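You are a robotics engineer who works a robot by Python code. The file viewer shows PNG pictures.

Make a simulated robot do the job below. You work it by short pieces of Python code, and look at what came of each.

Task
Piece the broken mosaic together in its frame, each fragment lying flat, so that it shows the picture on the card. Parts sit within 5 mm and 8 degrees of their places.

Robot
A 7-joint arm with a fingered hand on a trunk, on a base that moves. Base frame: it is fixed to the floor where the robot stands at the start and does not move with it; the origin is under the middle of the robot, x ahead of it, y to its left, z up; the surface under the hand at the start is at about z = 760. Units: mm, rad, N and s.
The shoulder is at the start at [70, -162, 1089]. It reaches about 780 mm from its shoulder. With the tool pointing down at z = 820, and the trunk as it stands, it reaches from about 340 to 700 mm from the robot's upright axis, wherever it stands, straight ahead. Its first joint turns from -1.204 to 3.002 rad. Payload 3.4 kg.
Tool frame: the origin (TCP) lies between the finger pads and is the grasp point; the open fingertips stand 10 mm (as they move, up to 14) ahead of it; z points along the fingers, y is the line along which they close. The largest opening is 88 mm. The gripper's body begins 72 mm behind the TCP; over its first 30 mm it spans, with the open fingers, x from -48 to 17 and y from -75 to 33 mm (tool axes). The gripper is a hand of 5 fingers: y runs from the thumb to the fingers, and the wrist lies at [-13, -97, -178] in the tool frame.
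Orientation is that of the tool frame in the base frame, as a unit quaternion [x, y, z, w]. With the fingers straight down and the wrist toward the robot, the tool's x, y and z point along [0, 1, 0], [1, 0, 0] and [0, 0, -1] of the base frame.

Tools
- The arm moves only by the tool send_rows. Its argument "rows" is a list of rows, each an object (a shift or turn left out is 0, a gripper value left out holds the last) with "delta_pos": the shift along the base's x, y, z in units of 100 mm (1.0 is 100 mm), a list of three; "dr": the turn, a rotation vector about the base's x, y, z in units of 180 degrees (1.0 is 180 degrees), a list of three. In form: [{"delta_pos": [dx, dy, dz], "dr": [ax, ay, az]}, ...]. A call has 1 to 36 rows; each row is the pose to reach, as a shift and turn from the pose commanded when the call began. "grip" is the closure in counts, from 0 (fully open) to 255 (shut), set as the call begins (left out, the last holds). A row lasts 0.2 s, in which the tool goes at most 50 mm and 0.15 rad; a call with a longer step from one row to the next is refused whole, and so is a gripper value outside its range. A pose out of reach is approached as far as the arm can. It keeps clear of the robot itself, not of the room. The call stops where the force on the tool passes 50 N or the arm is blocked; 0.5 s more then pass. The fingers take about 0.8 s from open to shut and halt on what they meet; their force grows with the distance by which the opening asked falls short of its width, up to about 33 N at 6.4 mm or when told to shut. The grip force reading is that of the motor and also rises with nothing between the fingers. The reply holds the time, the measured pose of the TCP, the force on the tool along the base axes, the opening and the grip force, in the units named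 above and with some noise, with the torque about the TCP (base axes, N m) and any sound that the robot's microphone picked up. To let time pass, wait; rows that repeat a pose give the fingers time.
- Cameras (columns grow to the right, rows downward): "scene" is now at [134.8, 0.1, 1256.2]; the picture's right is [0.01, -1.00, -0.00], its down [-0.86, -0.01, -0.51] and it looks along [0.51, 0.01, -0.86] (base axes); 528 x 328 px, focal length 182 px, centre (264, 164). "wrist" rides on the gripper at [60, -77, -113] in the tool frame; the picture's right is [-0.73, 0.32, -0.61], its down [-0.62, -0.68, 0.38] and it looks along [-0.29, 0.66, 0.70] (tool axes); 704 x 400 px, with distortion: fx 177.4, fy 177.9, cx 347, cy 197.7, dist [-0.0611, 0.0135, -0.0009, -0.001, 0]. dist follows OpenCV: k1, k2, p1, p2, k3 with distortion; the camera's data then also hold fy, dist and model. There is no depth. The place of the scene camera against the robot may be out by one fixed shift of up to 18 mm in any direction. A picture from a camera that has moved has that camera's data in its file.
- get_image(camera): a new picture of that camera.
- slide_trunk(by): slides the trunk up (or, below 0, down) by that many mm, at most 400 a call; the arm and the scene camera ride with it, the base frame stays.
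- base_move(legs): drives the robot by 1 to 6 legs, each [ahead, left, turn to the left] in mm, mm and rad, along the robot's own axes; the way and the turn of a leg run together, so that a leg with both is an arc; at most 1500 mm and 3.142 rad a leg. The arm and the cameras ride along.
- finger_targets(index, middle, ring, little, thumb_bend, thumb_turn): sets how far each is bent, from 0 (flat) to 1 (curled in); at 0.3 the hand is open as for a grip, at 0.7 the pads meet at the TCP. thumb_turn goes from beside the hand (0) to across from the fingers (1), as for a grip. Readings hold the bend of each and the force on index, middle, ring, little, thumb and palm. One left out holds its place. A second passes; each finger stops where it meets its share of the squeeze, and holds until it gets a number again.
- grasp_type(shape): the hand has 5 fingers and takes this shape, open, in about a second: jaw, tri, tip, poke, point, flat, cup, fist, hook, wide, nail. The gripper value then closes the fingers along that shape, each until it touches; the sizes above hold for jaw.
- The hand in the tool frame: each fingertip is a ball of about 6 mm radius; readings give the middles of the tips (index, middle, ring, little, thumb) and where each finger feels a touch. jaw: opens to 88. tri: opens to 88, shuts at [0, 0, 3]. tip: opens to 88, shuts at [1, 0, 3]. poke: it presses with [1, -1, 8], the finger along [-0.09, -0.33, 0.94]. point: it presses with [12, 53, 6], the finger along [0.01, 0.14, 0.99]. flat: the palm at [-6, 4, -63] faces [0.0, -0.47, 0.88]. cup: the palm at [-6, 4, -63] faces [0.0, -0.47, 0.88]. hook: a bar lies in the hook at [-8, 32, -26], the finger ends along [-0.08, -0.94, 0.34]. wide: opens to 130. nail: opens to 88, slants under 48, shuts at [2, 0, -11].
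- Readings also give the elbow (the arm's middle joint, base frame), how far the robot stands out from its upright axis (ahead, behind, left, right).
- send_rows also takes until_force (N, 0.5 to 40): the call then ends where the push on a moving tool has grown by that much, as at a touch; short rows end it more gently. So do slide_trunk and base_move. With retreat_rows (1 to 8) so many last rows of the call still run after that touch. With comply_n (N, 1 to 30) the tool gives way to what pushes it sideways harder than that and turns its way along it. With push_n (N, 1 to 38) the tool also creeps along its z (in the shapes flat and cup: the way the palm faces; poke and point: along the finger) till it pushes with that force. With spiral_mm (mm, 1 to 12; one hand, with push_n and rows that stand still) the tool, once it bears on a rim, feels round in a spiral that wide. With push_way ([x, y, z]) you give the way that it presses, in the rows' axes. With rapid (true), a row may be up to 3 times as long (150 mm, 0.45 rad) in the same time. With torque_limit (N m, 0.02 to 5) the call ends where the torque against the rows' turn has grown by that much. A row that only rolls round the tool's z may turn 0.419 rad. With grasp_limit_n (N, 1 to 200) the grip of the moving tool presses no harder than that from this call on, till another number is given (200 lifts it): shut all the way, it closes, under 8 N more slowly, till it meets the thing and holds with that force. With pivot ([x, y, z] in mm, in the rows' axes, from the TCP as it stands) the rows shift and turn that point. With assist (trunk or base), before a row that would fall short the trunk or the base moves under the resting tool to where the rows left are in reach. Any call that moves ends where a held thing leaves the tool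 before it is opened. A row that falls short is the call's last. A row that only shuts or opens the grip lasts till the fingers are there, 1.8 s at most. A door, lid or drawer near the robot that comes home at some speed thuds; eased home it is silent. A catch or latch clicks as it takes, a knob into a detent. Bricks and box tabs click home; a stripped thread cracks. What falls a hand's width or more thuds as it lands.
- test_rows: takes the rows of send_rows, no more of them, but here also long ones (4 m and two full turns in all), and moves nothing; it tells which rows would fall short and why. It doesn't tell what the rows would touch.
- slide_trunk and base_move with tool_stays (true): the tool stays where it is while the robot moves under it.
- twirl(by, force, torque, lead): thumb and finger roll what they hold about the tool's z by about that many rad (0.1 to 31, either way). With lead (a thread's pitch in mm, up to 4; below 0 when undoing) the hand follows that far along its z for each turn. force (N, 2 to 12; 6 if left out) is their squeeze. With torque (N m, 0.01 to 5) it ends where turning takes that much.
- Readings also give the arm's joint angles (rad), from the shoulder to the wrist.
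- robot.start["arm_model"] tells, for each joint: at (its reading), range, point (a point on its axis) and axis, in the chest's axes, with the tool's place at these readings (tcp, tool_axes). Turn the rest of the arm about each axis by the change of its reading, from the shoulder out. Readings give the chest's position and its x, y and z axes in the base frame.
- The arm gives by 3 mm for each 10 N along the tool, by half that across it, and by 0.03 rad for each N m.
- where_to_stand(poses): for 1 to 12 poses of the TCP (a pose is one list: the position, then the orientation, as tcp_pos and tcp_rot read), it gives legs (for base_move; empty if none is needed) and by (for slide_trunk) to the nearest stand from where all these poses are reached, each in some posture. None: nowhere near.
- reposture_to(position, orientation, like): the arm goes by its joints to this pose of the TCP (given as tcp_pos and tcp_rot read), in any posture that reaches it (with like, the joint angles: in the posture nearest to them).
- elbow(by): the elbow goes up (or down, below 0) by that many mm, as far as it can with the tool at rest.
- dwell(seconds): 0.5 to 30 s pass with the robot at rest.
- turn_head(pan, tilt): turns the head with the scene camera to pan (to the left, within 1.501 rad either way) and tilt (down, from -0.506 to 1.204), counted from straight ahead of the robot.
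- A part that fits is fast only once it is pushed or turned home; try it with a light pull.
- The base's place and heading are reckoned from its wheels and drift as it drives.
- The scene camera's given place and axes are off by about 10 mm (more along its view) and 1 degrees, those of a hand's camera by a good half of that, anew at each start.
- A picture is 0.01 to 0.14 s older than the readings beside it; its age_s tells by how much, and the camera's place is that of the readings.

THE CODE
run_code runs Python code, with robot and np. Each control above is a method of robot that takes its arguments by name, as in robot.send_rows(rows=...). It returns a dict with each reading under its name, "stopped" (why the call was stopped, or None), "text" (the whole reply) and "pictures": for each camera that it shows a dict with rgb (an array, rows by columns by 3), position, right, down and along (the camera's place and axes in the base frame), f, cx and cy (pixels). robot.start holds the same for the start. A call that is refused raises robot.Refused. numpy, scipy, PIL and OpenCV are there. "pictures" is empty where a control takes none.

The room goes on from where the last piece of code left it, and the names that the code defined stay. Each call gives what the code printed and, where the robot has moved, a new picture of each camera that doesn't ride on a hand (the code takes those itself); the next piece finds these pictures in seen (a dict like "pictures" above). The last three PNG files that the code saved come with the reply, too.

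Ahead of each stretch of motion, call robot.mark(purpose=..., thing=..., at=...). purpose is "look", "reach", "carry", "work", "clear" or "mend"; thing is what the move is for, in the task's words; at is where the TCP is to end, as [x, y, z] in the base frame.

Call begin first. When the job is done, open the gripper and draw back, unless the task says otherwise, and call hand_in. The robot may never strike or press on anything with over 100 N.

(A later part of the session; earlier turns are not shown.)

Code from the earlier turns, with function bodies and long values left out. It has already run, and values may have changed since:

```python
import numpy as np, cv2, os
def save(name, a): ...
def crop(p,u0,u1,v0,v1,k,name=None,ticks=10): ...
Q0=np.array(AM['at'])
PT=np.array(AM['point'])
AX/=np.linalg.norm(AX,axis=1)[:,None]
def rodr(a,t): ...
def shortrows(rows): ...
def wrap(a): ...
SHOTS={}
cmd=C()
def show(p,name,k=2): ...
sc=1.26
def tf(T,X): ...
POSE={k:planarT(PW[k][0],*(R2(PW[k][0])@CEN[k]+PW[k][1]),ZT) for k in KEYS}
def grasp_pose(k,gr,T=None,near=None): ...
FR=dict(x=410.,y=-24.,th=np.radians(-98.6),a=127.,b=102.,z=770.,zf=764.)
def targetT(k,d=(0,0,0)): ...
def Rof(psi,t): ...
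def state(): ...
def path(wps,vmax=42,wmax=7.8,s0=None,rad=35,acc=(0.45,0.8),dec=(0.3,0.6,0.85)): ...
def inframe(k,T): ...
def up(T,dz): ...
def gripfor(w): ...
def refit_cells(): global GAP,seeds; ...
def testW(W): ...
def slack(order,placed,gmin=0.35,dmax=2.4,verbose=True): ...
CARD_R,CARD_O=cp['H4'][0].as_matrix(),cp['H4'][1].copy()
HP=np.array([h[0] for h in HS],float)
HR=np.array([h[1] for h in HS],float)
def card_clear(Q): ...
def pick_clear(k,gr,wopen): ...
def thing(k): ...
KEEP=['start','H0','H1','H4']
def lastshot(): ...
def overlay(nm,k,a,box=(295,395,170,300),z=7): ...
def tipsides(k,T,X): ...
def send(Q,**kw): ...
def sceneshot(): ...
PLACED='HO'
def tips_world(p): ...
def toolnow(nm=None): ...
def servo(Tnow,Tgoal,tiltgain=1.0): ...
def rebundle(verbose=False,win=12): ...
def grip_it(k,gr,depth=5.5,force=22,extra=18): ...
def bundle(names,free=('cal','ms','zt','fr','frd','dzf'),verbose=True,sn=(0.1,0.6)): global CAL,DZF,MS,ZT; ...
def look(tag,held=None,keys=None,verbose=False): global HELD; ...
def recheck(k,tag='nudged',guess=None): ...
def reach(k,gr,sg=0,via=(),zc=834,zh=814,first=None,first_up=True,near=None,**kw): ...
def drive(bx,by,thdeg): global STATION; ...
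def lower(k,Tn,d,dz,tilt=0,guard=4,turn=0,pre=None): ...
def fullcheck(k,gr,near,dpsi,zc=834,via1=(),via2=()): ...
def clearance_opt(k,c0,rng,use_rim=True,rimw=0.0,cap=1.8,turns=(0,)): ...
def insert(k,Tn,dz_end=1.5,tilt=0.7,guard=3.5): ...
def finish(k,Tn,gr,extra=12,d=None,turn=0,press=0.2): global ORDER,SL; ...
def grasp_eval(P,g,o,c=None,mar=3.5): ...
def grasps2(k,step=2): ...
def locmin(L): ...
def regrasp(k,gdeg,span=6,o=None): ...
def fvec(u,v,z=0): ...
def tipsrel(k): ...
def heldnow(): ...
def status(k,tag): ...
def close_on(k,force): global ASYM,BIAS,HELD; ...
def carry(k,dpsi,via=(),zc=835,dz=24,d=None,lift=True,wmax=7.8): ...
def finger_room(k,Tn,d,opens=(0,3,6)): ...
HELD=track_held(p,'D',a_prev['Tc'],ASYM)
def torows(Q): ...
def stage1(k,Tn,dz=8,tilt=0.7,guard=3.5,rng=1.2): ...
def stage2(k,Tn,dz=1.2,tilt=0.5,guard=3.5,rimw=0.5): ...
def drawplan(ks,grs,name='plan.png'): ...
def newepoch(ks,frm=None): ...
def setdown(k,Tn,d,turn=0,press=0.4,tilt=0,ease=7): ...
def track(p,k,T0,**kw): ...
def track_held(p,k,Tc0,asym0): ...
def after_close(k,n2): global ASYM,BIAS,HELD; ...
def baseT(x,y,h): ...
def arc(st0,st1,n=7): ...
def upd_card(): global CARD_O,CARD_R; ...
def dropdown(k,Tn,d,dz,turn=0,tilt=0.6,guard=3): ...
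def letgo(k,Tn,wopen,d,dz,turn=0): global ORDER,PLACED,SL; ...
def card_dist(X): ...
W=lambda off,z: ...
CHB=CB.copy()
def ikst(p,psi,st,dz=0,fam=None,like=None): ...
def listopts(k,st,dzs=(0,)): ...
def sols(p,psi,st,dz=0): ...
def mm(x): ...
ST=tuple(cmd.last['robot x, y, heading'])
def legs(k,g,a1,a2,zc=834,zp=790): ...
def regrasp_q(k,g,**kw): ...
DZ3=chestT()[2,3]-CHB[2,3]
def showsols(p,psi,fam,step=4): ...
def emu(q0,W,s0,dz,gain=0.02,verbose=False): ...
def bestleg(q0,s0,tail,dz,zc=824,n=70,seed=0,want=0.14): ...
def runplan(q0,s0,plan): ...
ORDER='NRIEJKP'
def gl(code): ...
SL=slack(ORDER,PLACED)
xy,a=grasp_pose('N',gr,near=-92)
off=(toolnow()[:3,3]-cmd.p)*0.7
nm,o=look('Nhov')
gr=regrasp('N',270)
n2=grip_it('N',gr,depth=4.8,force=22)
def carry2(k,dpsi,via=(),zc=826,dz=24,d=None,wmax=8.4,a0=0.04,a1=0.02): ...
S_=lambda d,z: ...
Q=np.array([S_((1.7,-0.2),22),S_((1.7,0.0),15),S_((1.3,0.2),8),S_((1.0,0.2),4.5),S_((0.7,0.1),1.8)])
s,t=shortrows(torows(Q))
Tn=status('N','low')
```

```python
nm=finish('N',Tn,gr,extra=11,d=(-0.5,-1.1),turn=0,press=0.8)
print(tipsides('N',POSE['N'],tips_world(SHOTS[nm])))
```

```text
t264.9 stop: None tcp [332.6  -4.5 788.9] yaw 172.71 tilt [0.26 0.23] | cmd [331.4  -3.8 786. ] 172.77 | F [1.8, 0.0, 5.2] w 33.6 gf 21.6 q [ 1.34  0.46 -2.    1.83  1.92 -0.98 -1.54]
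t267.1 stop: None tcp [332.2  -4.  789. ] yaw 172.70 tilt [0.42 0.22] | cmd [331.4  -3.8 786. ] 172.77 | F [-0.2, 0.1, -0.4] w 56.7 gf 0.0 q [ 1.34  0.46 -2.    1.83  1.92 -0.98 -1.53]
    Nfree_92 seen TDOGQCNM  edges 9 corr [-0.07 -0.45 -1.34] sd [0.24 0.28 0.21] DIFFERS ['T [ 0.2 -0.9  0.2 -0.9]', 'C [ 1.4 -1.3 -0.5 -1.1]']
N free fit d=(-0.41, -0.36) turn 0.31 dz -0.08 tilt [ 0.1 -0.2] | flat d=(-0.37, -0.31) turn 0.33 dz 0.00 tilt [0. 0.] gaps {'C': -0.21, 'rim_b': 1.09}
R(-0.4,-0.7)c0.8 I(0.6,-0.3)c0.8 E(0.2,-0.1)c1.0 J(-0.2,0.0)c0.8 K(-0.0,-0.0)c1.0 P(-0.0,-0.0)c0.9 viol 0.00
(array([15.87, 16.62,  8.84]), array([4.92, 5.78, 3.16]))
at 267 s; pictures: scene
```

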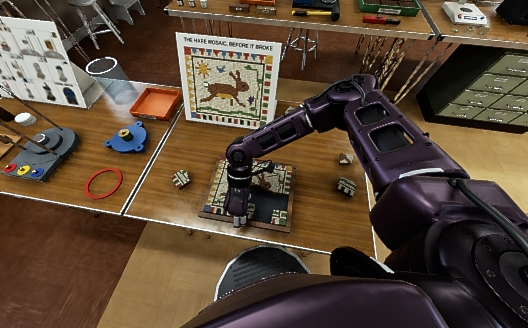

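```python
newepoch('C',nm); rebundle(False); print(inframe('C',POSE['C']),inframe('N',POSE['N'])); SL=slack(ORDER,PLACED)
gr=regrasp('R',275); print(testW(legs('R',275,154,177,zc=822)))
nm,o=reach('R',gr,near=154,zc=824,zh=810,first=tuple((state()+fvec(0,0.5,5))[:4]))
show(SHOTS[nm],'a.png')
```

```text
d=(-0.03, -0.59) turn 0.30 dz 0.00 tilt [0. 0.] d=(-0.39, -0.31) turn 0.33 dz 0.00 tilt [0. 0.]
R(-0.4,-0.7)c0.8 I(0.6,-0.3)c0.8 E(0.2,-0.1)c1.0 J(-0.2,0.1)c0.8 K(-0.0,-0.0)c1.0 P(-0.0,-0.0)c0.9 viol 0.00
R g275 an5.0 o0 ve17 w50 slope -0.17 I
(True, '')
rows 12 card clearance 238 every row is in reach
t270.1 stop: None tcp [ 428.7 -338.7  809.7] yaw 154.42 tilt [ 0.38 -0.17] | cmd [ 428.1 -338.1  810. ] 154.14 | F [-0.4, 0.1, -0.8] w 54.9 gf 0.0 q [ 1.47  1.4  -2.1   1.69  2.05 -1.31 -2.28]
    Rhov_93 seen PR  edges 0 corr [-0.41 -0.3  -0.1 ] sd [0.26 0.29 0.28]
at 270 s; pictures: scene, a.png
```

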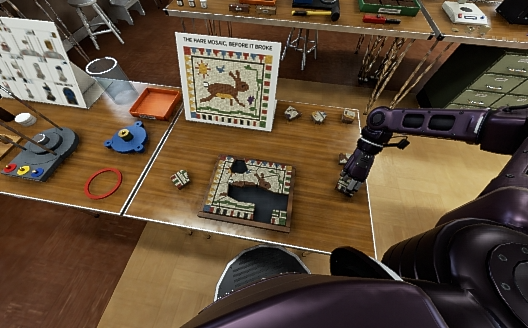

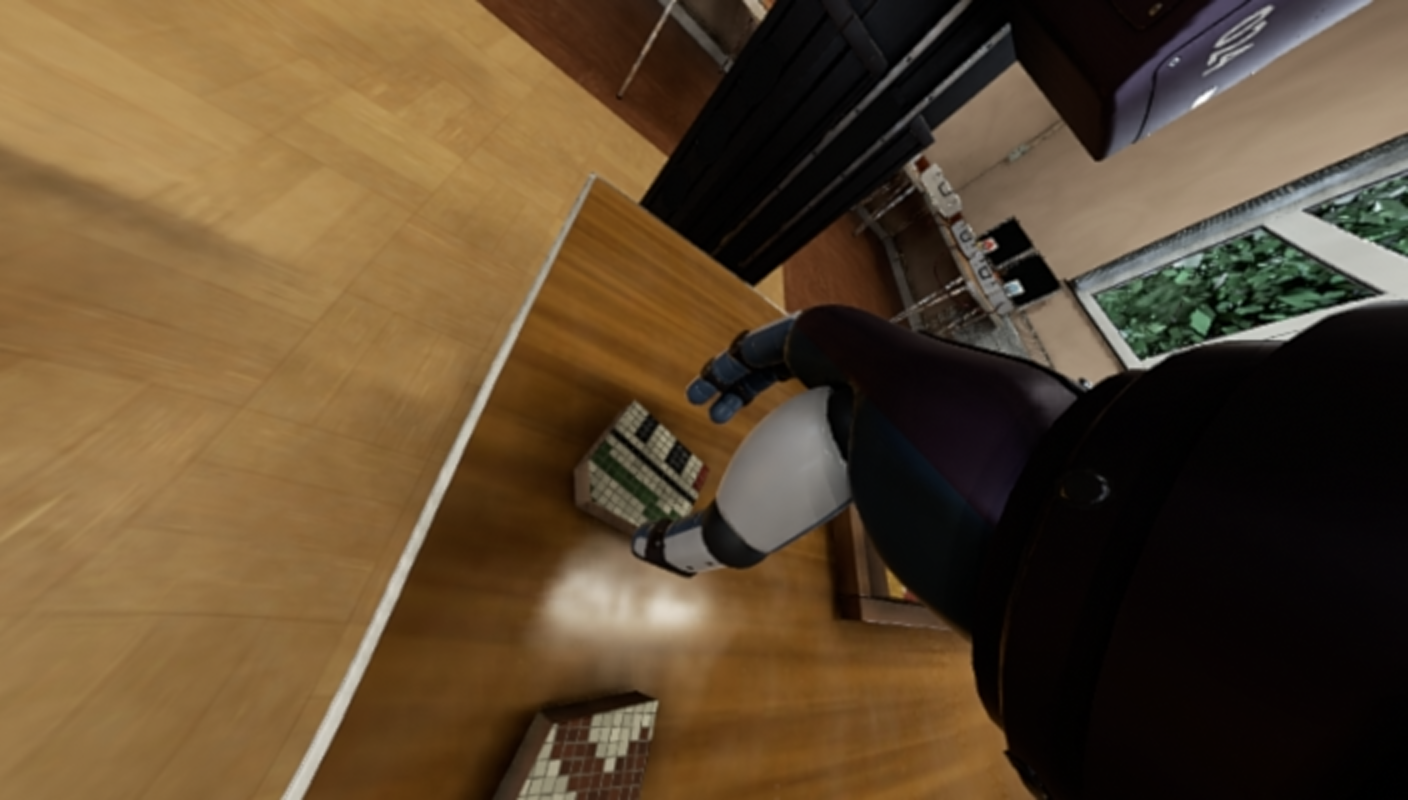

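```python
refit_cells(); gr=regrasp('R',275,span=2,o=1.0)
n2=grip_it('R',gr,depth=4.6,force=22)
save('a.png',overlay(n2,'R',HELD,box=(270,410,160,300),z=7))
```

```text
inset inner/border [0.32 0.38] pts {'B': 108, 'J': 63, 'F': 30, 'A': 231, 'S': 59, 'H': 26, 'T': 102, 'D': 227, 'O': 67, 'L': 164, 'G': 100, 'P': 181, 'K': 75, 'I': 22, 'E': 247, 'Q': 80, 'C': 133, 'N': 111, 'R': 38, 'M': 19} max shift 0.3
R g275 an5.0 o1 ve17 w51 slope -0.17 I
descend by [ -1.3   0.2 -34.1  -0.3   0.    0. ] finger clearance (47.1, 'P')
t271.2 stop: None tcp [ 427.  -339.8  775.7] yaw 154.01 tilt [ 0.47 -0.11] | cmd [ 426.8 -337.9  775.9] 153.83 | F [-0.8, 0.7, -0.5] w 66.5 gf 0.0 q [ 1.37  1.33 -2.11  1.62  2.08 -1.21 -2.34]
t273.0 stop: None tcp [ 426.9 -339.8  776. ] yaw 154.01 tilt [ 0.47 -0.11] | cmd [ 426.8 -337.9  775.9] 153.83 | F [-1.2, 0.3, 0.7] w 40.2 gf 21.6 q [ 1.37  1.33 -2.11  1.62  2.08 -1.21 -2.34]
    Rgrip_94 seen R  edges 0 corr [-0.11  0.07  0.13] sd [0.55 0.58 0.53] 
fingers [10.5, 10.2, 0.0, 0.0, 20.3, 0.1] in tool th 5.17 xyz [-2.04  0.18 -1.47] tilt [-0.  -0.4] side [4.  2.8 3.7] depth [5.2 4.9 4.3] pushed [-0.57 -0.48 -0.68] bias [-0.15  0.08 -0.01 -0.08 -0.13 -0.18]
at 273 s; pictures: scene, a.png
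```

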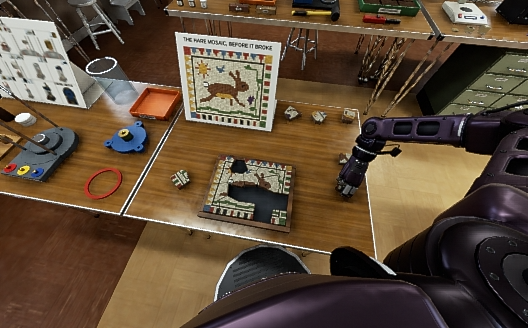

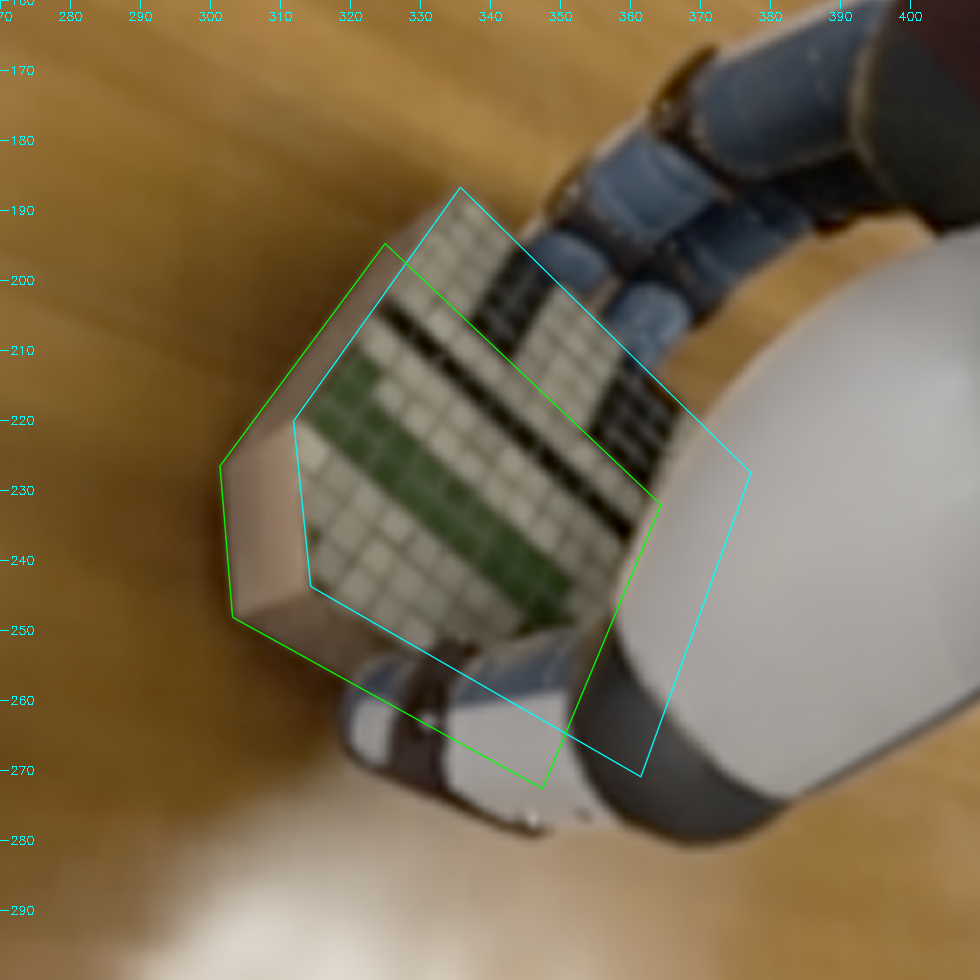

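```python
SL=slack(ORDER,PLACED)
Tn=carry2('R',23,dz=24,zc=824,d=(-0.4,0.3),wmax=7)
finger_room('R',Tn,SL['R']['d']); print(SHOTS[lastshot()]['read']['fingertips'])
save('a.png',overlay(lastshot(),'R',HELD,box=(230,410,140,300),z=5))
```

```text
R(-0.4,-0.7)c0.7 I(0.6,-0.3)c0.8 E(0.2,-0.2)c1.0 J(-0.2,0.0)c0.8 K(-0.0,-0.0)c1.0 P(-0.0,-0.0)c0.9 viol 0.00
rows 11 to [328.4 -62.8 787.9 176.8   0.    0. ] card clearance 248 every row is in reach (True, '') first rows [[0.0, 0.0, 17.0, 0.0], [-3.0, 9.0, 44.0, 2.0], [-16.0, 44.0, 48.0, 4.0], [-28.0, 79.0, 48.0, 7.0]]
t275.6 stop: None tcp [329.2 -63.1 811.7] yaw 176.68 tilt [0.   0.16] | cmd [328.4 -62.8 811.9] 176.83 | F [0.3, 0.0, -1.2] w 39.0 gf 21.8 q [ 1.39  0.64 -2.02  2.02  1.89 -1.05 -1.58]
held ncc 0.99 moved [ 0.08 -0.05  0.48  0.04  0.21 -0.34] tips side [3.  4.3 3.3] depth [4.6 3.8 4.2]
    Rover_95 seen TDOLGQCM  edges 4 corr [-0.55  0.05  0.62] sd [0.22 0.24 0.2 ] DIFFERS ['T [ 0.3 -1.1  0.1 -1.1]', 'Q [0.3 1.2 0.6 0.8]']
R d=(-0.33, 0.93) turn 0.12 dz 23.41 tilt [-0.1  0.4] gaps(bottom) {'M': 0.65, 'N': 0.84, 'rim_b': 2.36} in tool [-2.  -0.1 -1.2]
tip depth [4.5 3.6 4. ] room [[(18.2, 'M'), (18.5, 'M'), (19.2, 'M')], [(23.9, 'N'), (24.9, 'N'), (26.2, 'N')], [(28.3, 'N'), (28.9, 'N'), (29.9, 'N')]]
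[[7.2, 27.6, 3.1], [-8.1, 27.6, 2.3], [-21.6, -5.2, -55.5], [-30.9, -5.2, -59.4], [-0.2, -29.1, 3.0]]
at 276 s; pictures: scene, a.png
```

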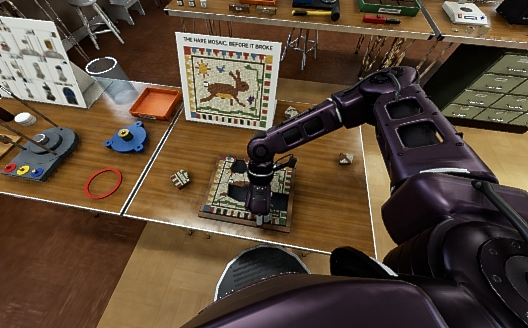

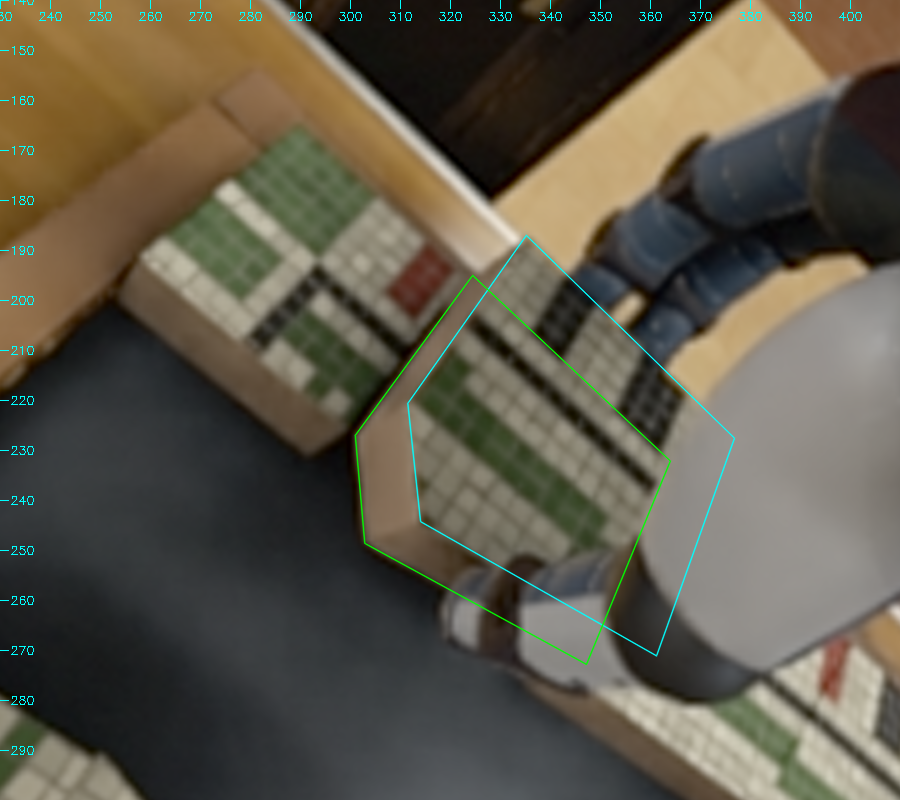

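```python
S_=lambda d,z:servo(Tn,up(targetT('R',(*d,0.1)),z),0.5)
Q=np.array([S_((-0.45,0.7),20.5),S_((-0.5,0.5),18),S_((-0.5,0.3),14.5),S_((-0.5,0.0),9.5),S_((-0.5,-0.1),5),S_((-0.5,-0.1),1.8)]); s,t=shortrows(torows(Q)); assert not s,t
send(Q,until_force=3.2); Tn=status('R','low')
```

```text
t277.4 stop: None tcp [327.6 -62.  791.2] yaw 176.76 tilt [0.49 0.15] | cmd [327.4 -62.5 790.3] 176.81 | F [0.2, 0.5, -0.8] w 39.0 gf 21.6 q [ 1.34  0.62 -2.03  1.98  1.84 -1.02 -1.6 ]
held ncc 0.99 moved [-0.03 -0.03 -0.03 -0.03 -0.05 -0.07] tips side [3.  4.3 3.4] depth [4.5 3.7 4.2]
    Rlow_96 seen OLGQCM  edges 4 corr [-0.29 -0.19  0.12] sd [0.21 0.23 0.18] DIFFERS ['Q [0.3 1.3 0.6 0.7]']
R d=(-0.41, -0.81) turn 0.09 dz 2.40 tilt [ 0. -0.] gaps(bottom) {'M': 0.78, 'N': 0.69, 'rim_b': 0.74} in tool [-2.  -0.  -1.1]
at 277 s; pictures: scene
```

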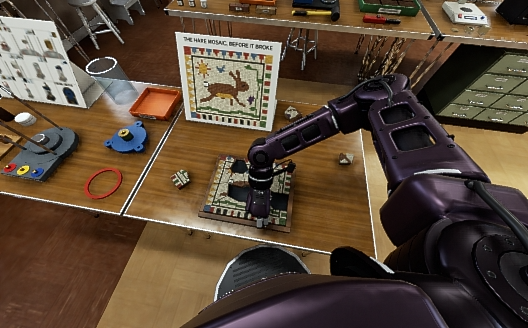

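```python
nm=finish('R',Tn,gr,extra=11,d=(-0.4,-1.3),turn=0,press=0.9)
print(tipsides('R',POSE['R'],tips_world(SHOTS[nm])))
```

```text
t278.1 stop: None tcp [327.  -62.1 790. ] yaw 176.76 tilt [0.41 0.23] | cmd [326.9 -62.4 787. ] 176.72 | F [0.7, -1.2, 2.9] w 38.6 gf 22.2 q [ 1.34  0.62 -2.03  1.97  1.84 -1.02 -1.6 ]
t279.9 stop: None tcp [327.2 -61.8 790. ] yaw 176.84 tilt [0.49 0.15] | cmd [326.9 -62.4 787. ] 176.72 | F [0.1, 0.7, 0.5] w 63.3 gf 0.1 q [ 1.34  0.62 -2.03  1.97  1.84 -1.02 -1.6 ]
    Rfree_97 seen OLGQCRM  edges 4 corr [ 0.49  0.05 -0.34] sd [0.2  0.22 0.18] 
R free fit d=(-0.84, 0.36) turn 0.39 dz 0.02 tilt [ 0.1 -0.1] | flat d=(-0.84, 0.34) turn 0.40 dz 0.00 tilt [0. 0.] gaps {'M': 1.06, 'N': 0.35, 'rim_b': 1.74}
I(-0.6,0.0)c0.5 E(-0.0,-0.2)c1.0 J(-0.2,0.1)c0.8 K(-0.1,-0.3)c0.6 P(-0.0,-0.0)c0.9 viol 0.05
(array([13.33, 16.95, 11.17]), array([5.05, 4.71, 2.86]))
at 280 s; pictures: scene
```

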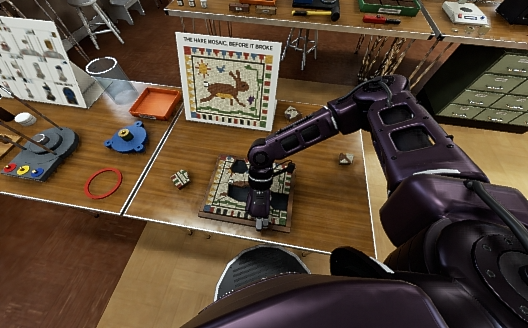

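```python
g=state()+fvec(0.6,-7.0,0); h=state()+fvec(0.35,-4.0,0)
robot.mark(purpose='work',thing=thing('R'),at=[float(v) for v in g[:3]])
r=send(np.array([h,g]),until_force=3.5); print(r['finger forces'])
nm=recheck('R',guess=targetT('R',(-0.6,-1.1,0))); print(tipsides('R',POSE['R'],tips_world(SHOTS[nm])))
SL=slack(ORDER,PLACED)
```

```text
t280.8 stop: None tcp [319.9 -61.4 788.9] yaw 176.84 tilt [0.49 0.15] | cmd [319.9 -62.  787. ] 176.72 | F [0.1, 0.6, 0.5] w 61.3 gf 0.0 q [ 1.33  0.61 -2.04  2.    1.82 -1.01 -1.57]
[0.0, 0.0, 0.0, 0.1, 0.4, 0.0]
    Rnudged_98 seen OLGQCNRM  edges 5 corr [-0.08 -0.72  0.35] sd [0.19 0.21 0.17] DIFFERS ['Q [0.8 1.1 0.4 0.6]']
R free fit d=(-0.54, -0.57) turn 0.13 dz 0.41 tilt [ 0.2 -0.2] | flat d=(-0.73, -0.84) turn 0.16 dz 0.00 tilt [0. 0.] gaps {'M': 1.06, 'N': 0.39, 'rim_b': 0.66}
(array([18.37, 19.7 ,  6.52]), array([5.37, 4.63, 2.88]))
I(0.6,-0.4)c0.7 E(0.2,-0.2)c1.0 J(-0.2,0.1)c0.8 K(-0.0,-0.0)c1.0 P(-0.0,-0.0)c0.9 viol 0.00
at 281 s; pictures: scene
```

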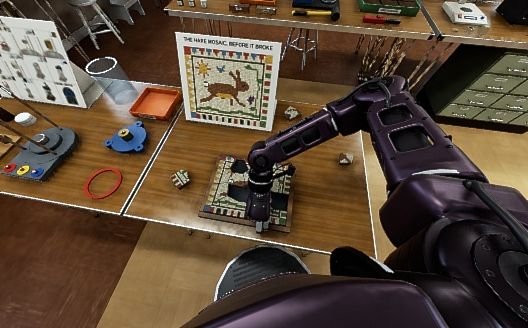

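```python
upd_card(); print(CARD_O.round(),[ (CARD_O+CARD_R@np.array([sx*146*sc,sy*sc,0])).round() for sx in(-1,1) for sy in(-112,132)])
for gd in (174,270,90,354):
    a=regrasp('I',gd); xy,a1=grasp_pose('I',a,near=0); X=HP@Rof(a1,np.zeros(2)).T+np.r_[xy,776]
    print(gd,round(a1),'card clear',[round(card_clear([np.r_[xy,z,a1,0,0]])) for z in(776,812,826)],(card_dist(X)-HR).round())
drawplan('II',[regrasp_q('I',174),regrasp_q('I',270)])
s_=sceneshot(); save('a.png',crop(s_,240,380,70,170,7))
```

```text
[758.  91. 885.] [array([716., 284., 763.]), array([ 867.,  261., 1030.]), array([662., -80., 763.]), array([ 812., -103., 1030.])]
I g176 an10.7 o0 ve18 w58 slope 0.38 EK
174 -48 card clear [-35, -30, -23] [ 98.  41.  96.  32.  87.  95.  29.  52.  20. -35. -15.  16.  23.]
I g267 an12.8 o0 ve10 w56 slope 0.44 OR
270 43 card clear [22, 22, 22] [ 34. 105.  22. 100.  23.  42.  92.  50.  81.  78.  99. 102. 113.]
I g87 an12.8 o0 ve18 w56 slope -0.44 OR
90 -137 card clear [-55, -55, -55] [105.  34. 103.  25.  94.  66.  15.  31.  -8.  21.  -4. -33. -55.]
I g356 an10.7 o0 ve10 w58 slope -0.38 EK
354 132 card clear [12, 12, 12] [ 41.  98.  30.  93.  30.  12.  78.  29.  54. 139. 121.  71.  75.]
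at 281 s; pictures: plan.png, a.png
```

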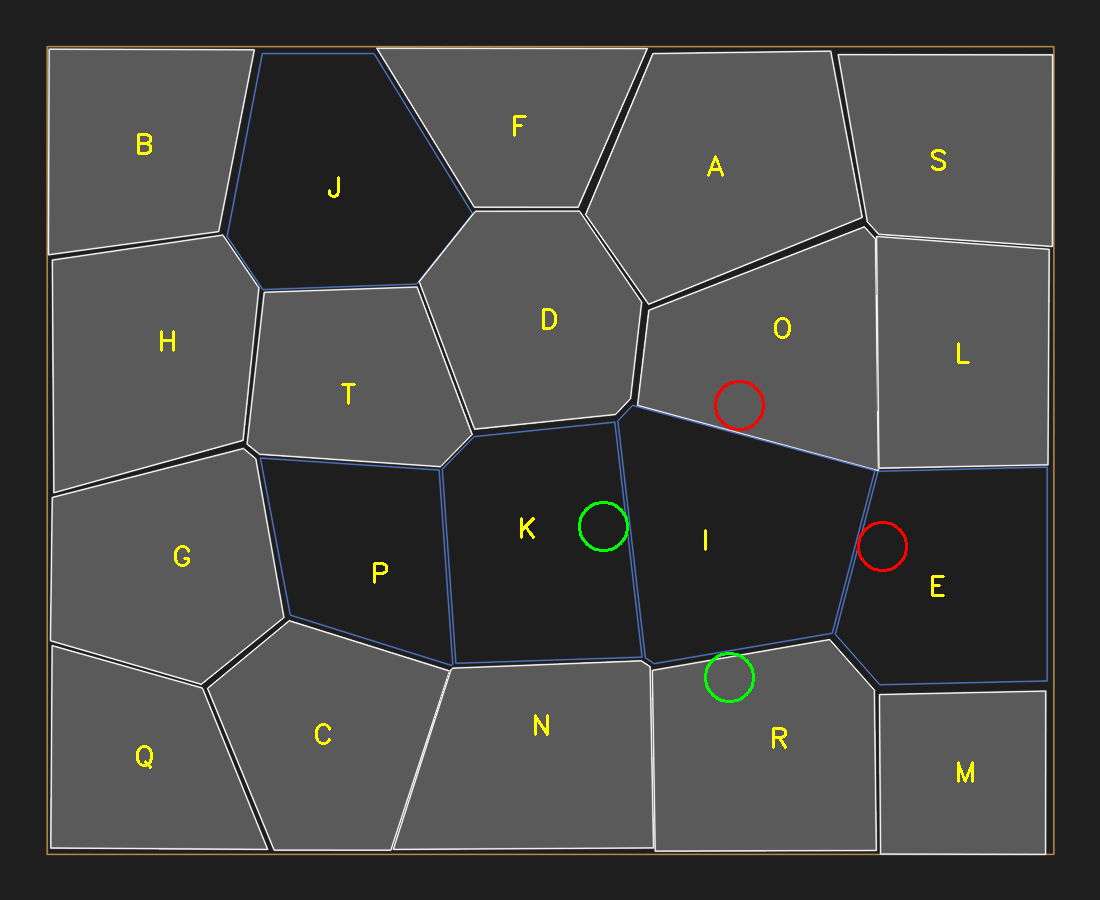

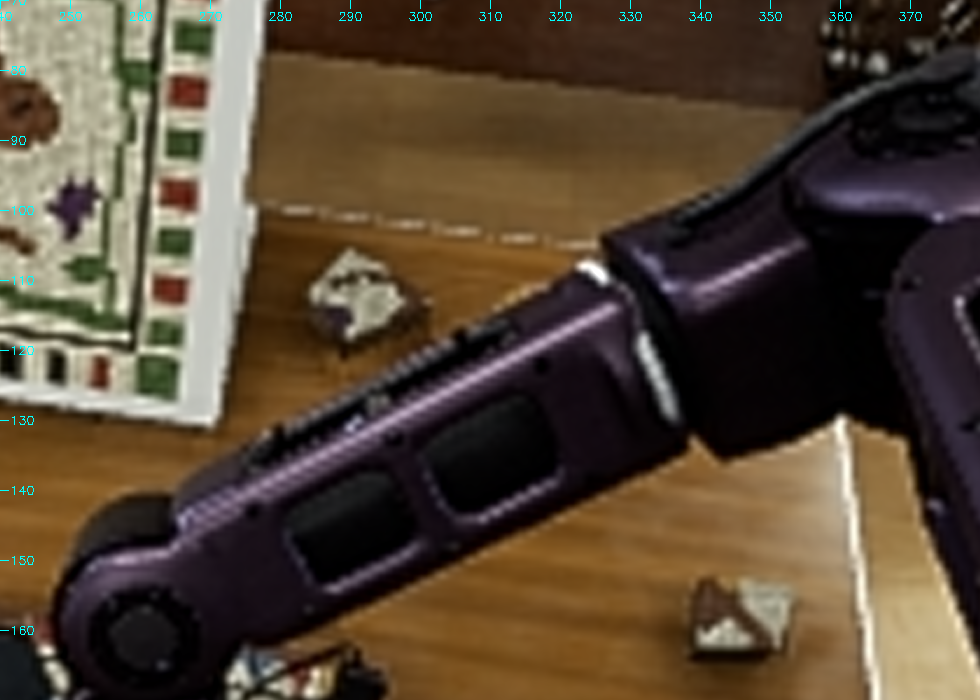

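```python
for od in ('EIPJK','IEPJK','EIKPJ'): print(od); slack(od,PLACED)
PS=[]
for k,g in (('E',270),('I',268),('P',79),('P',7),('J',91),('K',273)):
    L=legs(k,g,0,0,zc=822,zp=800); PS+=[('%s%d.%d'%(k,g,i),L[i][:3],L[i][3]) for i in (1,0,3,4)]
print('      ',*['%-19s'%n_[:-2] for n_,_,_ in PS[::4]])
for bx in (41.6,0,-40):
  for dz in (-130,-90,-60,-30,0,30):
    print('%4d %4d'%(bx,dz),*['%4.2f'%max(0,ikst(p_,a_,(bx,ST[1],ST[2]),dz,1)[1])+(' |' if i%4==3 else '') for i,(_,p_,a_) in enumerate(PS)])
```

```text
EIPJK
E(0.3,-0.2)c1.3 I(0.7,-0.4)c0.7 P(-0.0,-0.0)c0.9 J(-0.2,0.1)c0.8 K(-0.0,-0.0)c1.0 viol 0.00
IEPJK
I(0.6,-0.4)c0.7 E(0.2,-0.2)c1.0 P(-0.0,-0.0)c0.9 J(-0.2,0.1)c0.8 K(-0.0,-0.0)c1.0 viol 0.00
EIKPJ
E(0.3,-0.2)c1.3 I(0.7,-0.4)c0.7 K(-0.0,-0.0)c1.0 P(-0.0,-0.0)c0.9 J(-0.2,0.1)c0.8 viol 0.00
       E270                I268                P79                 P7                  J91                 K273               
  41 -130 0.40 0.41 0.19 0.23 | 0.59 0.53 0.22 0.27 | 0.47 0.39 0.27 0.26 | 0.31 0.32 0.06 0.04 | 0.09 0.05 0.25 0.25 | 0.49 0.40 0.18 0.21 |
  41  -90 0.39 0.39 0.23 0.26 | 0.66 0.58 0.31 0.32 | 0.51 0.46 0.25 0.18 | 0.32 0.31 0.03 0.01 | 0.14 0.08 0.22 0.22 | 0.57 0.48 0.24 0.29 |
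  41  -60 0.39 0.40 0.26 0.30 | 0.69 0.63 0.34 0.34 | 0.56 0.50 0.16 0.12 | 0.35 0.31 0.00 0.02 | 0.16 0.13 0.23 0.20 | 0.62 0.54 0.30 0.34 |
  41  -30 0.38 0.39 0.29 0.32 | 0.72 0.67 0.35 0.37 | 0.60 0.54 0.10 0.06 | 0.38 0.33 0.03 0.04 | 0.19 0.14 0.18 0.19 | 0.67 0.59 0.33 0.35 |
  41    0 0.38 0.38 0.33 0.32 | 0.74 0.70 0.36 0.39 | 0.57 0.56 0.06 0.02 | 0.43 0.36 0.05 0.08 | 0.23 0.17 0.19 0.16 | 0.73 0.65 0.36 0.35 |
  41   30 0.39 0.39 0.33 0.36 | 0.62 0.73 0.40 0.40 | 0.62 0.59 0.01 0.01 | 0.49 0.40 0.09 0.10 | 0.28 0.21 0.15 0.15 | 0.78 0.70 0.36 0.38 |
   0 -130 0.45 0.45 0.12 0.14 | 0.00 0.00 0.15 0.20 | 0.41 0.34 0.26 0.26 | 0.47 0.48 0.01 0.03 | 0.00 0.00 0.25 0.23 | 0.54 0.46 0.10 0.13 |
   0  -90 0.44 0.45 0.18 0.20 | 0.00 0.00 0.21 0.26 | 0.43 0.40 0.23 0.24 | 0.48 0.47 0.02 0.00 | 0.00 0.00 0.25 0.22 | 0.60 0.53 0.17 0.21 |
   0  -60 0.43 0.44 0.22 0.22 | 0.00 0.00 0.25 0.28 | 0.41 0.44 0.22 0.20 | 0.50 0.47 0.00 0.00 | 0.00 0.00 0.21 0.22 | 0.55 0.58 0.22 0.25 |
   0  -30 0.44 0.44 0.24 0.27 | 0.00 0.00 0.30 0.29 | 0.51 0.38 0.20 0.18 | 0.54 0.49 0.00 0.00 | 0.00 0.00 0.22 0.20 | 0.44 0.58 0.24 0.28 |
   0    0 0.44 0.43 0.26 0.28 | 0.00 0.00 0.30 0.34 | 0.55 0.48 0.16 0.15 | 0.58 0.52 0.00 0.00 | 0.00 0.00 0.19 0.20 | 0.00 0.51 0.29 0.28 |
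   0   30 0.44 0.43 0.29 0.32 | 0.00 0.00 0.34 0.33 | 0.55 0.53 0.14 0.11 | 0.64 0.56 0.00 0.00 | 0.00 0.00 0.20 0.20 | 0.00 0.36 0.29 0.31 |
 -40 -130 0.47 0.46 0.06 0.09 | 0.00 0.00 0.08 0.12 | 0.27 0.17 0.23 0.22 | 0.64 0.59 0.00 0.00 | 0.00 0.00 0.24 0.26 | 0.00 0.00 0.01 0.05 |
 -40  -90 0.47 0.47 0.10 0.15 | 0.00 0.00 0.14 0.17 | 0.34 0.26 0.22 0.19 | 0.65 0.64 0.00 0.00 | 0.00 0.00 0.25 0.24 | 0.00 0.00 0.08 0.12 |
 -40  -60 0.47 0.47 0.14 0.17 | 0.00 0.00 0.17 0.21 | 0.43 0.32 0.20 0.19 | 0.66 0.64 0.01 0.00 | 0.00 0.00 0.24 0.25 | 0.00 0.00 0.13 0.15 |
 -40  -30 0.47 0.46 0.19 0.19 | 0.00 0.00 0.22 0.23 | 0.46 0.37 0.18 0.17 | 0.62 0.66 0.00 0.00 | 0.00 0.00 0.24 0.23 | 0.00 0.00 0.16 0.19 |
 -40    0 0.46 0.46 0.20 0.23 | 0.00 0.00 0.24 0.27 | 0.47 0.45 0.17 0.15 | 0.68 0.58 0.00 0.00 | 0.00 0.00 0.23 0.25 | 0.00 0.00 0.20 0.21 |
 -40   30 0.46 0.46 0.25 0.26 | 0.00 0.00 0.27 0.27 | 0.49 0.45 0.14 0.13 | 0.74 0.65 0.00 0.00 | 0.00 0.00 0.25 0.23 | 0.00 0.00 0.21 0.23 |
at 281 s; pictures: none, as the robot has not moved
```

```python
def elbowpos(q,dz):
    p=PT[3].copy()
    for i in (2,1,0): p=rodr(AX[i],q[i]-Q0[i])@(p-PT[i])+PT[i]
    C=baseT(*ST)@CHB; C[2,3]+=dz; return tf(C,p)
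print(elbowpos(np.array(cmd.last['joint angles']),DZ3).round(),cmd.last['elbow'])
ORDER='EIPJK'; SL=slack(ORDER,PLACED)
for k,g in (('E',270),('I',268),('P',79),('J',91),('K',273)):
    L=legs(k,g,0,0,zc=822,zp=800); print(k,*[(elbowpos(q,-70).round().astype(int).tolist(),round(float(m),2)) for w in (L[1],L[4]) for q,m in [ikst(w[:3],w[3],ST,-70,1)]])
qE=ikst((440,218,824),44,ST,-70,1)[0]; dz=-70
runplan(qE,(440,218,824,44),[('E',270,44,173,dz,dz),('I',268,44,170,dz,dz),('P',79,69,-18,dz,dz),('J',91,-67,-7,dz,dz),('K',273,-22,176,dz,dz)])
```

```text
[ 459. -281. 1093.] [460.6, -281.7, 1089.7]
E(0.3,-0.2)c1.3 I(0.7,-0.4)c0.7 P(-0.0,-0.0)c0.9 J(-0.2,0.1)c0.8 K(-0.0,-0.0)c1.0 viol 0.00
E ([445, -91, 1056], 0.39) ([437, -350, 1092], 0.29)
I ([454, -331, 1012], 0.68) ([454, -300, 1100], 0.33)
P ([273, -509, 1044], 0.55) ([387, -80, 1187], 0.13)
J ([467, -286, 1051], 0.15) ([433, -156, 1164], 0.21)
K ([401, -420, 1018], 0.6) ([463, -237, 1106], 0.32)
E reach 44>44 via [] m 0.38 at [438, 218, 776, 44] travel 0.3 extra 0.0 [ 1.9  0.  -2.   1.7  1.1 -1.   1.5]
E carry 44>173 via [] m 0.18 at [364, -114, 824, 173] travel 3.4 extra 0.0 [ 2.   0.9 -2.1  2.2  2.3 -1.2 -1.7]
I reach 173>43 via [] m 0.17 at [436, -125, 824, 149] travel 1.7 extra 0.0 [ 1.5  0.8 -1.5  1.   1.8 -0.9 -0.4]
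I carry 43>169 via [] m 0.22 at [439, -79, 824, 149] travel 1.4 extra 0.0 [ 1.9  0.7 -2.   2.1  2.4 -1.2 -1.6]
P reach 169>69 via [[531.0, -97.0, 824.0, 118.0]] m 0.23 at [426, -72, 824, 153] travel 1.7 extra 1.9 [ 2.   1.7 -2.   1.7  2.  -1.2 -1. ]
P carry 69>-19 via [[453.0, 24.0, 824.0, 5.0]] m 0.01 at [478, -89, 824, 24] travel 6.1 extra 2.0 [ 2.3 -0.1 -2.2  2.3  1.5 -1.2  2.8]
J reach -19>-67 via [[606.0, -115.0, 824.0, -32.0]] m 0.04 at [747, -289, 824, -67] travel 1.8 extra 0.3 [ 1.8  0.7 -2.3  1.   1.4 -1.4  1.8]
J carry -67>-7 via [[577.0, -12.0, 824.0, -12.0]] m 0.06 at [723, -252, 824, -59] travel 1.4 extra 0.7 [ 2.2  0.1 -2.4  2.1  1.3 -1.1  2.4]
K reach -7>-21 via [[622.0, -24.0, 824.0, -11.0]] m 0.12 at [649, -108, 824, -13] travel 2.1 extra 2.1 [ 1.8  1.1 -2.   1.1  1.3 -0.9  0.8]
K carry -21>176 via [[682.0, -277.0, 824.0, 33.0]] m 0.22 at [575, -182, 824, 84] travel 3.0 extra 0.2 [ 2.   0.5 -2.2  1.9  2.5 -1.1 -1.8]
at 281 s; pictures: none, as the robot has not moved
```

```python
gr=regrasp('E',270); print(testW(legs('E',270,44,173,zc=824,zp=800)))
nm,o=reach('E',gr,near=44,zc=826,zh=812,first=tuple((state()+fvec(0,2.5,4))[:4]),grip=gripfor(gr['w']+16))
print(pick_clear('E',gr,gr['w']+18)); show(SHOTS[nm],'a.png')
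```

```text
E g271 an0.5 o0 ve11 w53 slope -0.00 LM
(True, '')
rows 20 card clearance 208 every row is in reach
t285.3 stop: None tcp [438.6 218.2 812.1] yaw 44.20 tilt [-0.28 -0.38] | cmd [439.1 218.3 812. ] 43.93 | F [0.6, 0.5, 0.4] w 69.5 gf 0.0 q [ 1.13  0.04 -1.64  1.51  0.53 -1.19  1.23]
    Ehov_99 seen BHE  edges 0 corr [0.53 0.55 0.05] sd [0.27 0.29 0.27] 
(60.2, 'frame')
at 285 s; pictures: scene, a.png
```

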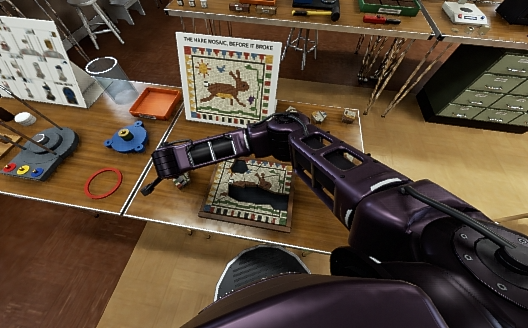

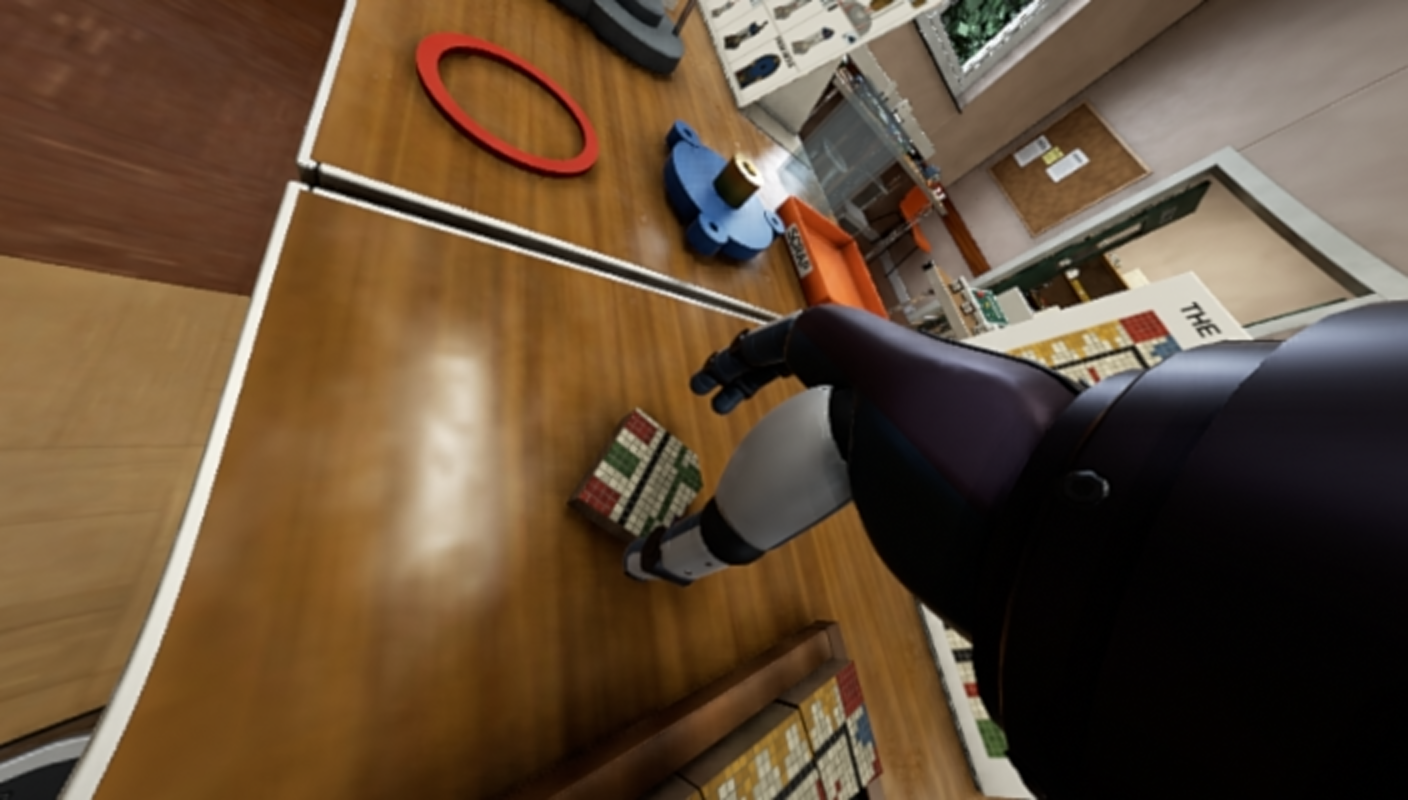

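```python
gr=regrasp('E',271,span=2)
n2=grip_it('E',gr,depth=4.0,force=18,extra=16)
save('a.png',overlay(n2,'E',HELD,box=(270,410,160,300),z=7))
```

```text
E g271 an0.5 o0 ve11 w53 slope -0.00 LM
descend by [  1.2  -1.2 -35.   -0.4   0.    0. ] finger clearance (60.9, 'frame')
t286.5 stop: None tcp [440.7 217.3 776.3] yaw 43.74 tilt [-0.35 -0.23] | cmd [440.3 217.1 777. ] 43.51 | F [-0.4, -0.3, 0.1] w 69.5 gf 0.1 q [ 1.06  0.03 -1.66  1.43  0.47 -1.12  1.23]
t288.3 stop: None tcp [440.6 217.2 776.4] yaw 43.74 tilt [-0.35 -0.23] | cmd [440.3 217.1 777. ] 43.51 | F [0.2, 0.4, 0.4] w 44.9 gf 18.0 q [ 1.06  0.03 -1.66  1.43  0.47 -1.12  1.23]
    Egrip_100 seen BE  edges 0 corr [-0.28 -0.25  0.74] sd [0.33 0.4  0.37] 
fingers [8.6, 9.0, 0.0, 0.0, 17.5, 0.0] in tool th 0.95 xyz [ 0.96  0.9  -1.08] tilt [ 0.1 -0.5] side [4.3 3.2 4.2] depth [4.9 3.7 4.1] pushed [-0.24  0.43  0.16] bias [ 0.11  0.2  -0.02  0.03  0.05  0.07]
at 288 s; pictures: scene, a.png
```

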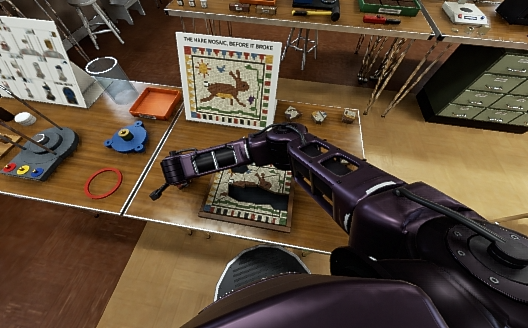

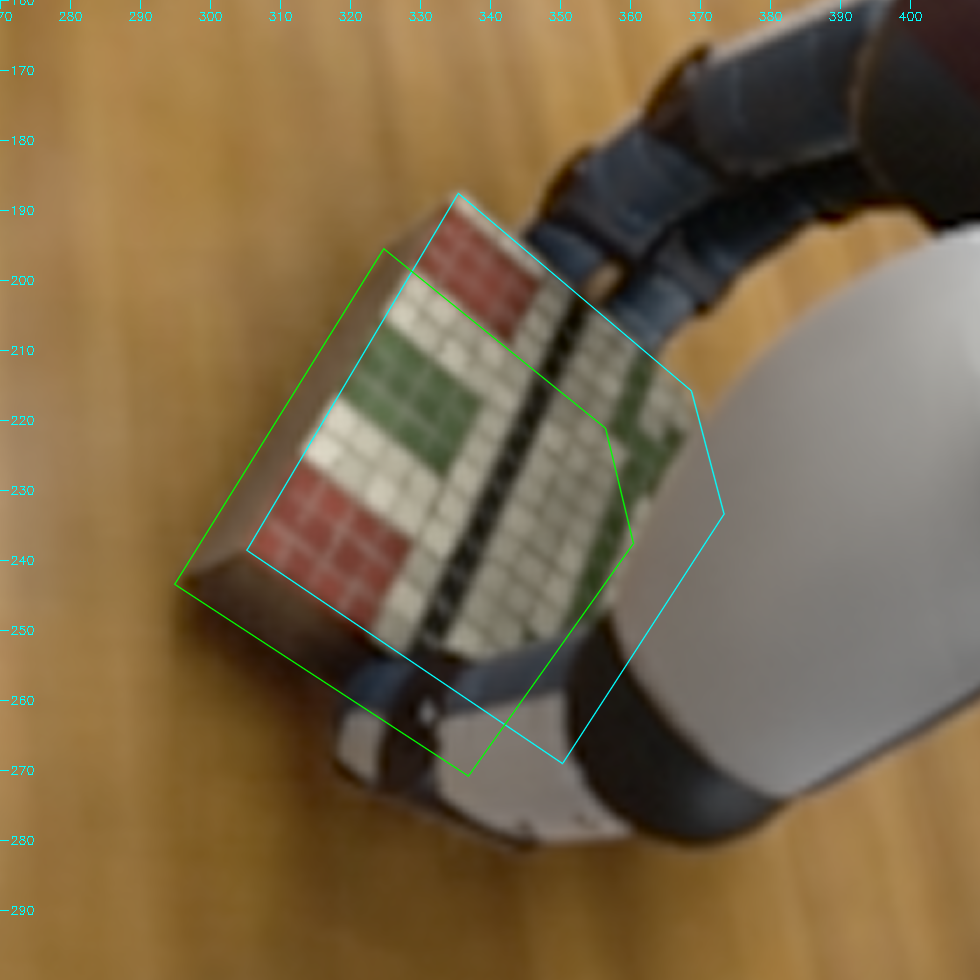

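```python
Tn=carry2('E',129,dz=22.5,zc=828,d=(0.5,-0.4),wmax=7.8)
print(SHOTS[lastshot()]['read']['fingertips']); print(clearance_opt('E',np.array([0.3,-0.3]),1.2,True,0.0))
save('a.png',overlay(lastshot(),'E',HELD,box=(230,410,140,300),z=5))
```

```text
rows 19 to [ 364.  -114.4  789.1  172.4    0.     0. ] card clearance 214 every row is in reach (True, '') first rows [[0.0, 0.0, 19.0, 2.0], [-2.0, -7.0, 44.0, 7.0], [-6.0, -27.0, 51.0, 15.0], [-11.0, -48.0, 51.0, 23.0]]
t292.6 stop: None tcp [ 363.4 -115.7  812. ] yaw 172.46 tilt [ 0.15 -0.17] | cmd [ 364.  -114.4  811.6] 172.44 | F [0.6, -0.3, -0.1] w 44.3 gf 17.5 q [ 1.41  0.83 -2.02  2.    1.92 -1.1  -1.72]
held ncc 0.98 moved [ 0.27  0.83 -0.38  0.1   0.12 -0.26] tips side [4.4 3.2 3.5] depth [4.5 3.4 3.4]
    Eover_101 seen ASHTDOLGC  edges 0 corr [ 0.27 -0.33  0.45] sd [0.19 0.2  0.18] 
E d=(2.63, -0.26) turn -0.44 dz 22.83 tilt [0.4 0.2] gaps(bottom) {'O': 2.57, 'M': 1.97, 'L': 1.04, 'R': 3.5, 'rim_r': -1.17} in tool [ 1.1  0.8 -0.7]
[[8.4, 30.4, 3.6], [-7.0, 29.3, 2.4], [-20.6, -3.7, -54.4], [-30.7, -5.1, -58.4], [0.4, -30.7, 2.9]]
(array([ 0.4 , -1.15]), 0, np.float64(1.2719542857075743))
at 293 s; pictures: scene, a.png
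```

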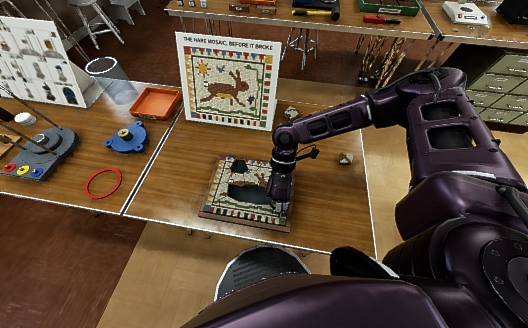

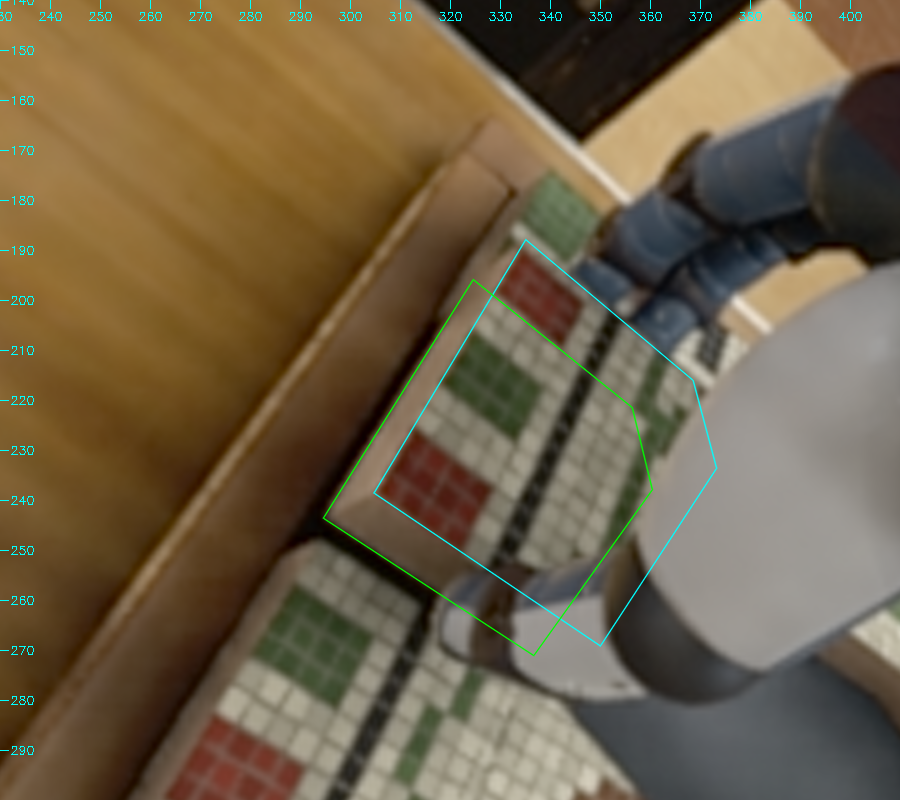

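```python
Tn=dropdown('E',Tn,(0.6,-0.7),12.8)
```

```text
t293.8 stop: None tcp [ 363.4 -111.1  801.9] yaw 173.03 tilt [-0.01 -0.16] | cmd [ 363.9 -112.4  801.5] 172.88 | F [-0.6, -0.1, -0.9] w 44.3 gf 18.1 q [ 1.38  0.81 -2.02  1.97  1.91 -1.09 -1.74]
held ncc 0.98 moved [-0.01  0.03  0.02 -0.   -0.03 -0.02] tips side [4.3 3.2 3.6] depth [4.4 3.3 3.3]
    Ein_102 seen ASHTDOLGC  edges 0 corr [ 0.    0.28 -0.02] sd [0.18 0.19 0.18] 
E d=(-0.21, -0.66) turn 0.06 dz 12.95 tilt [0.5 0.4] gaps(bottom) {'O': 0.9, 'M': 1.64, 'L': 1.32, 'R': 1.11, 'rim_r': 1.87} in tool [ 1.1  0.9 -0.7]
tip bottoms over the tops [1.3 2.5 2. ]
at 294 s; pictures: scene
```

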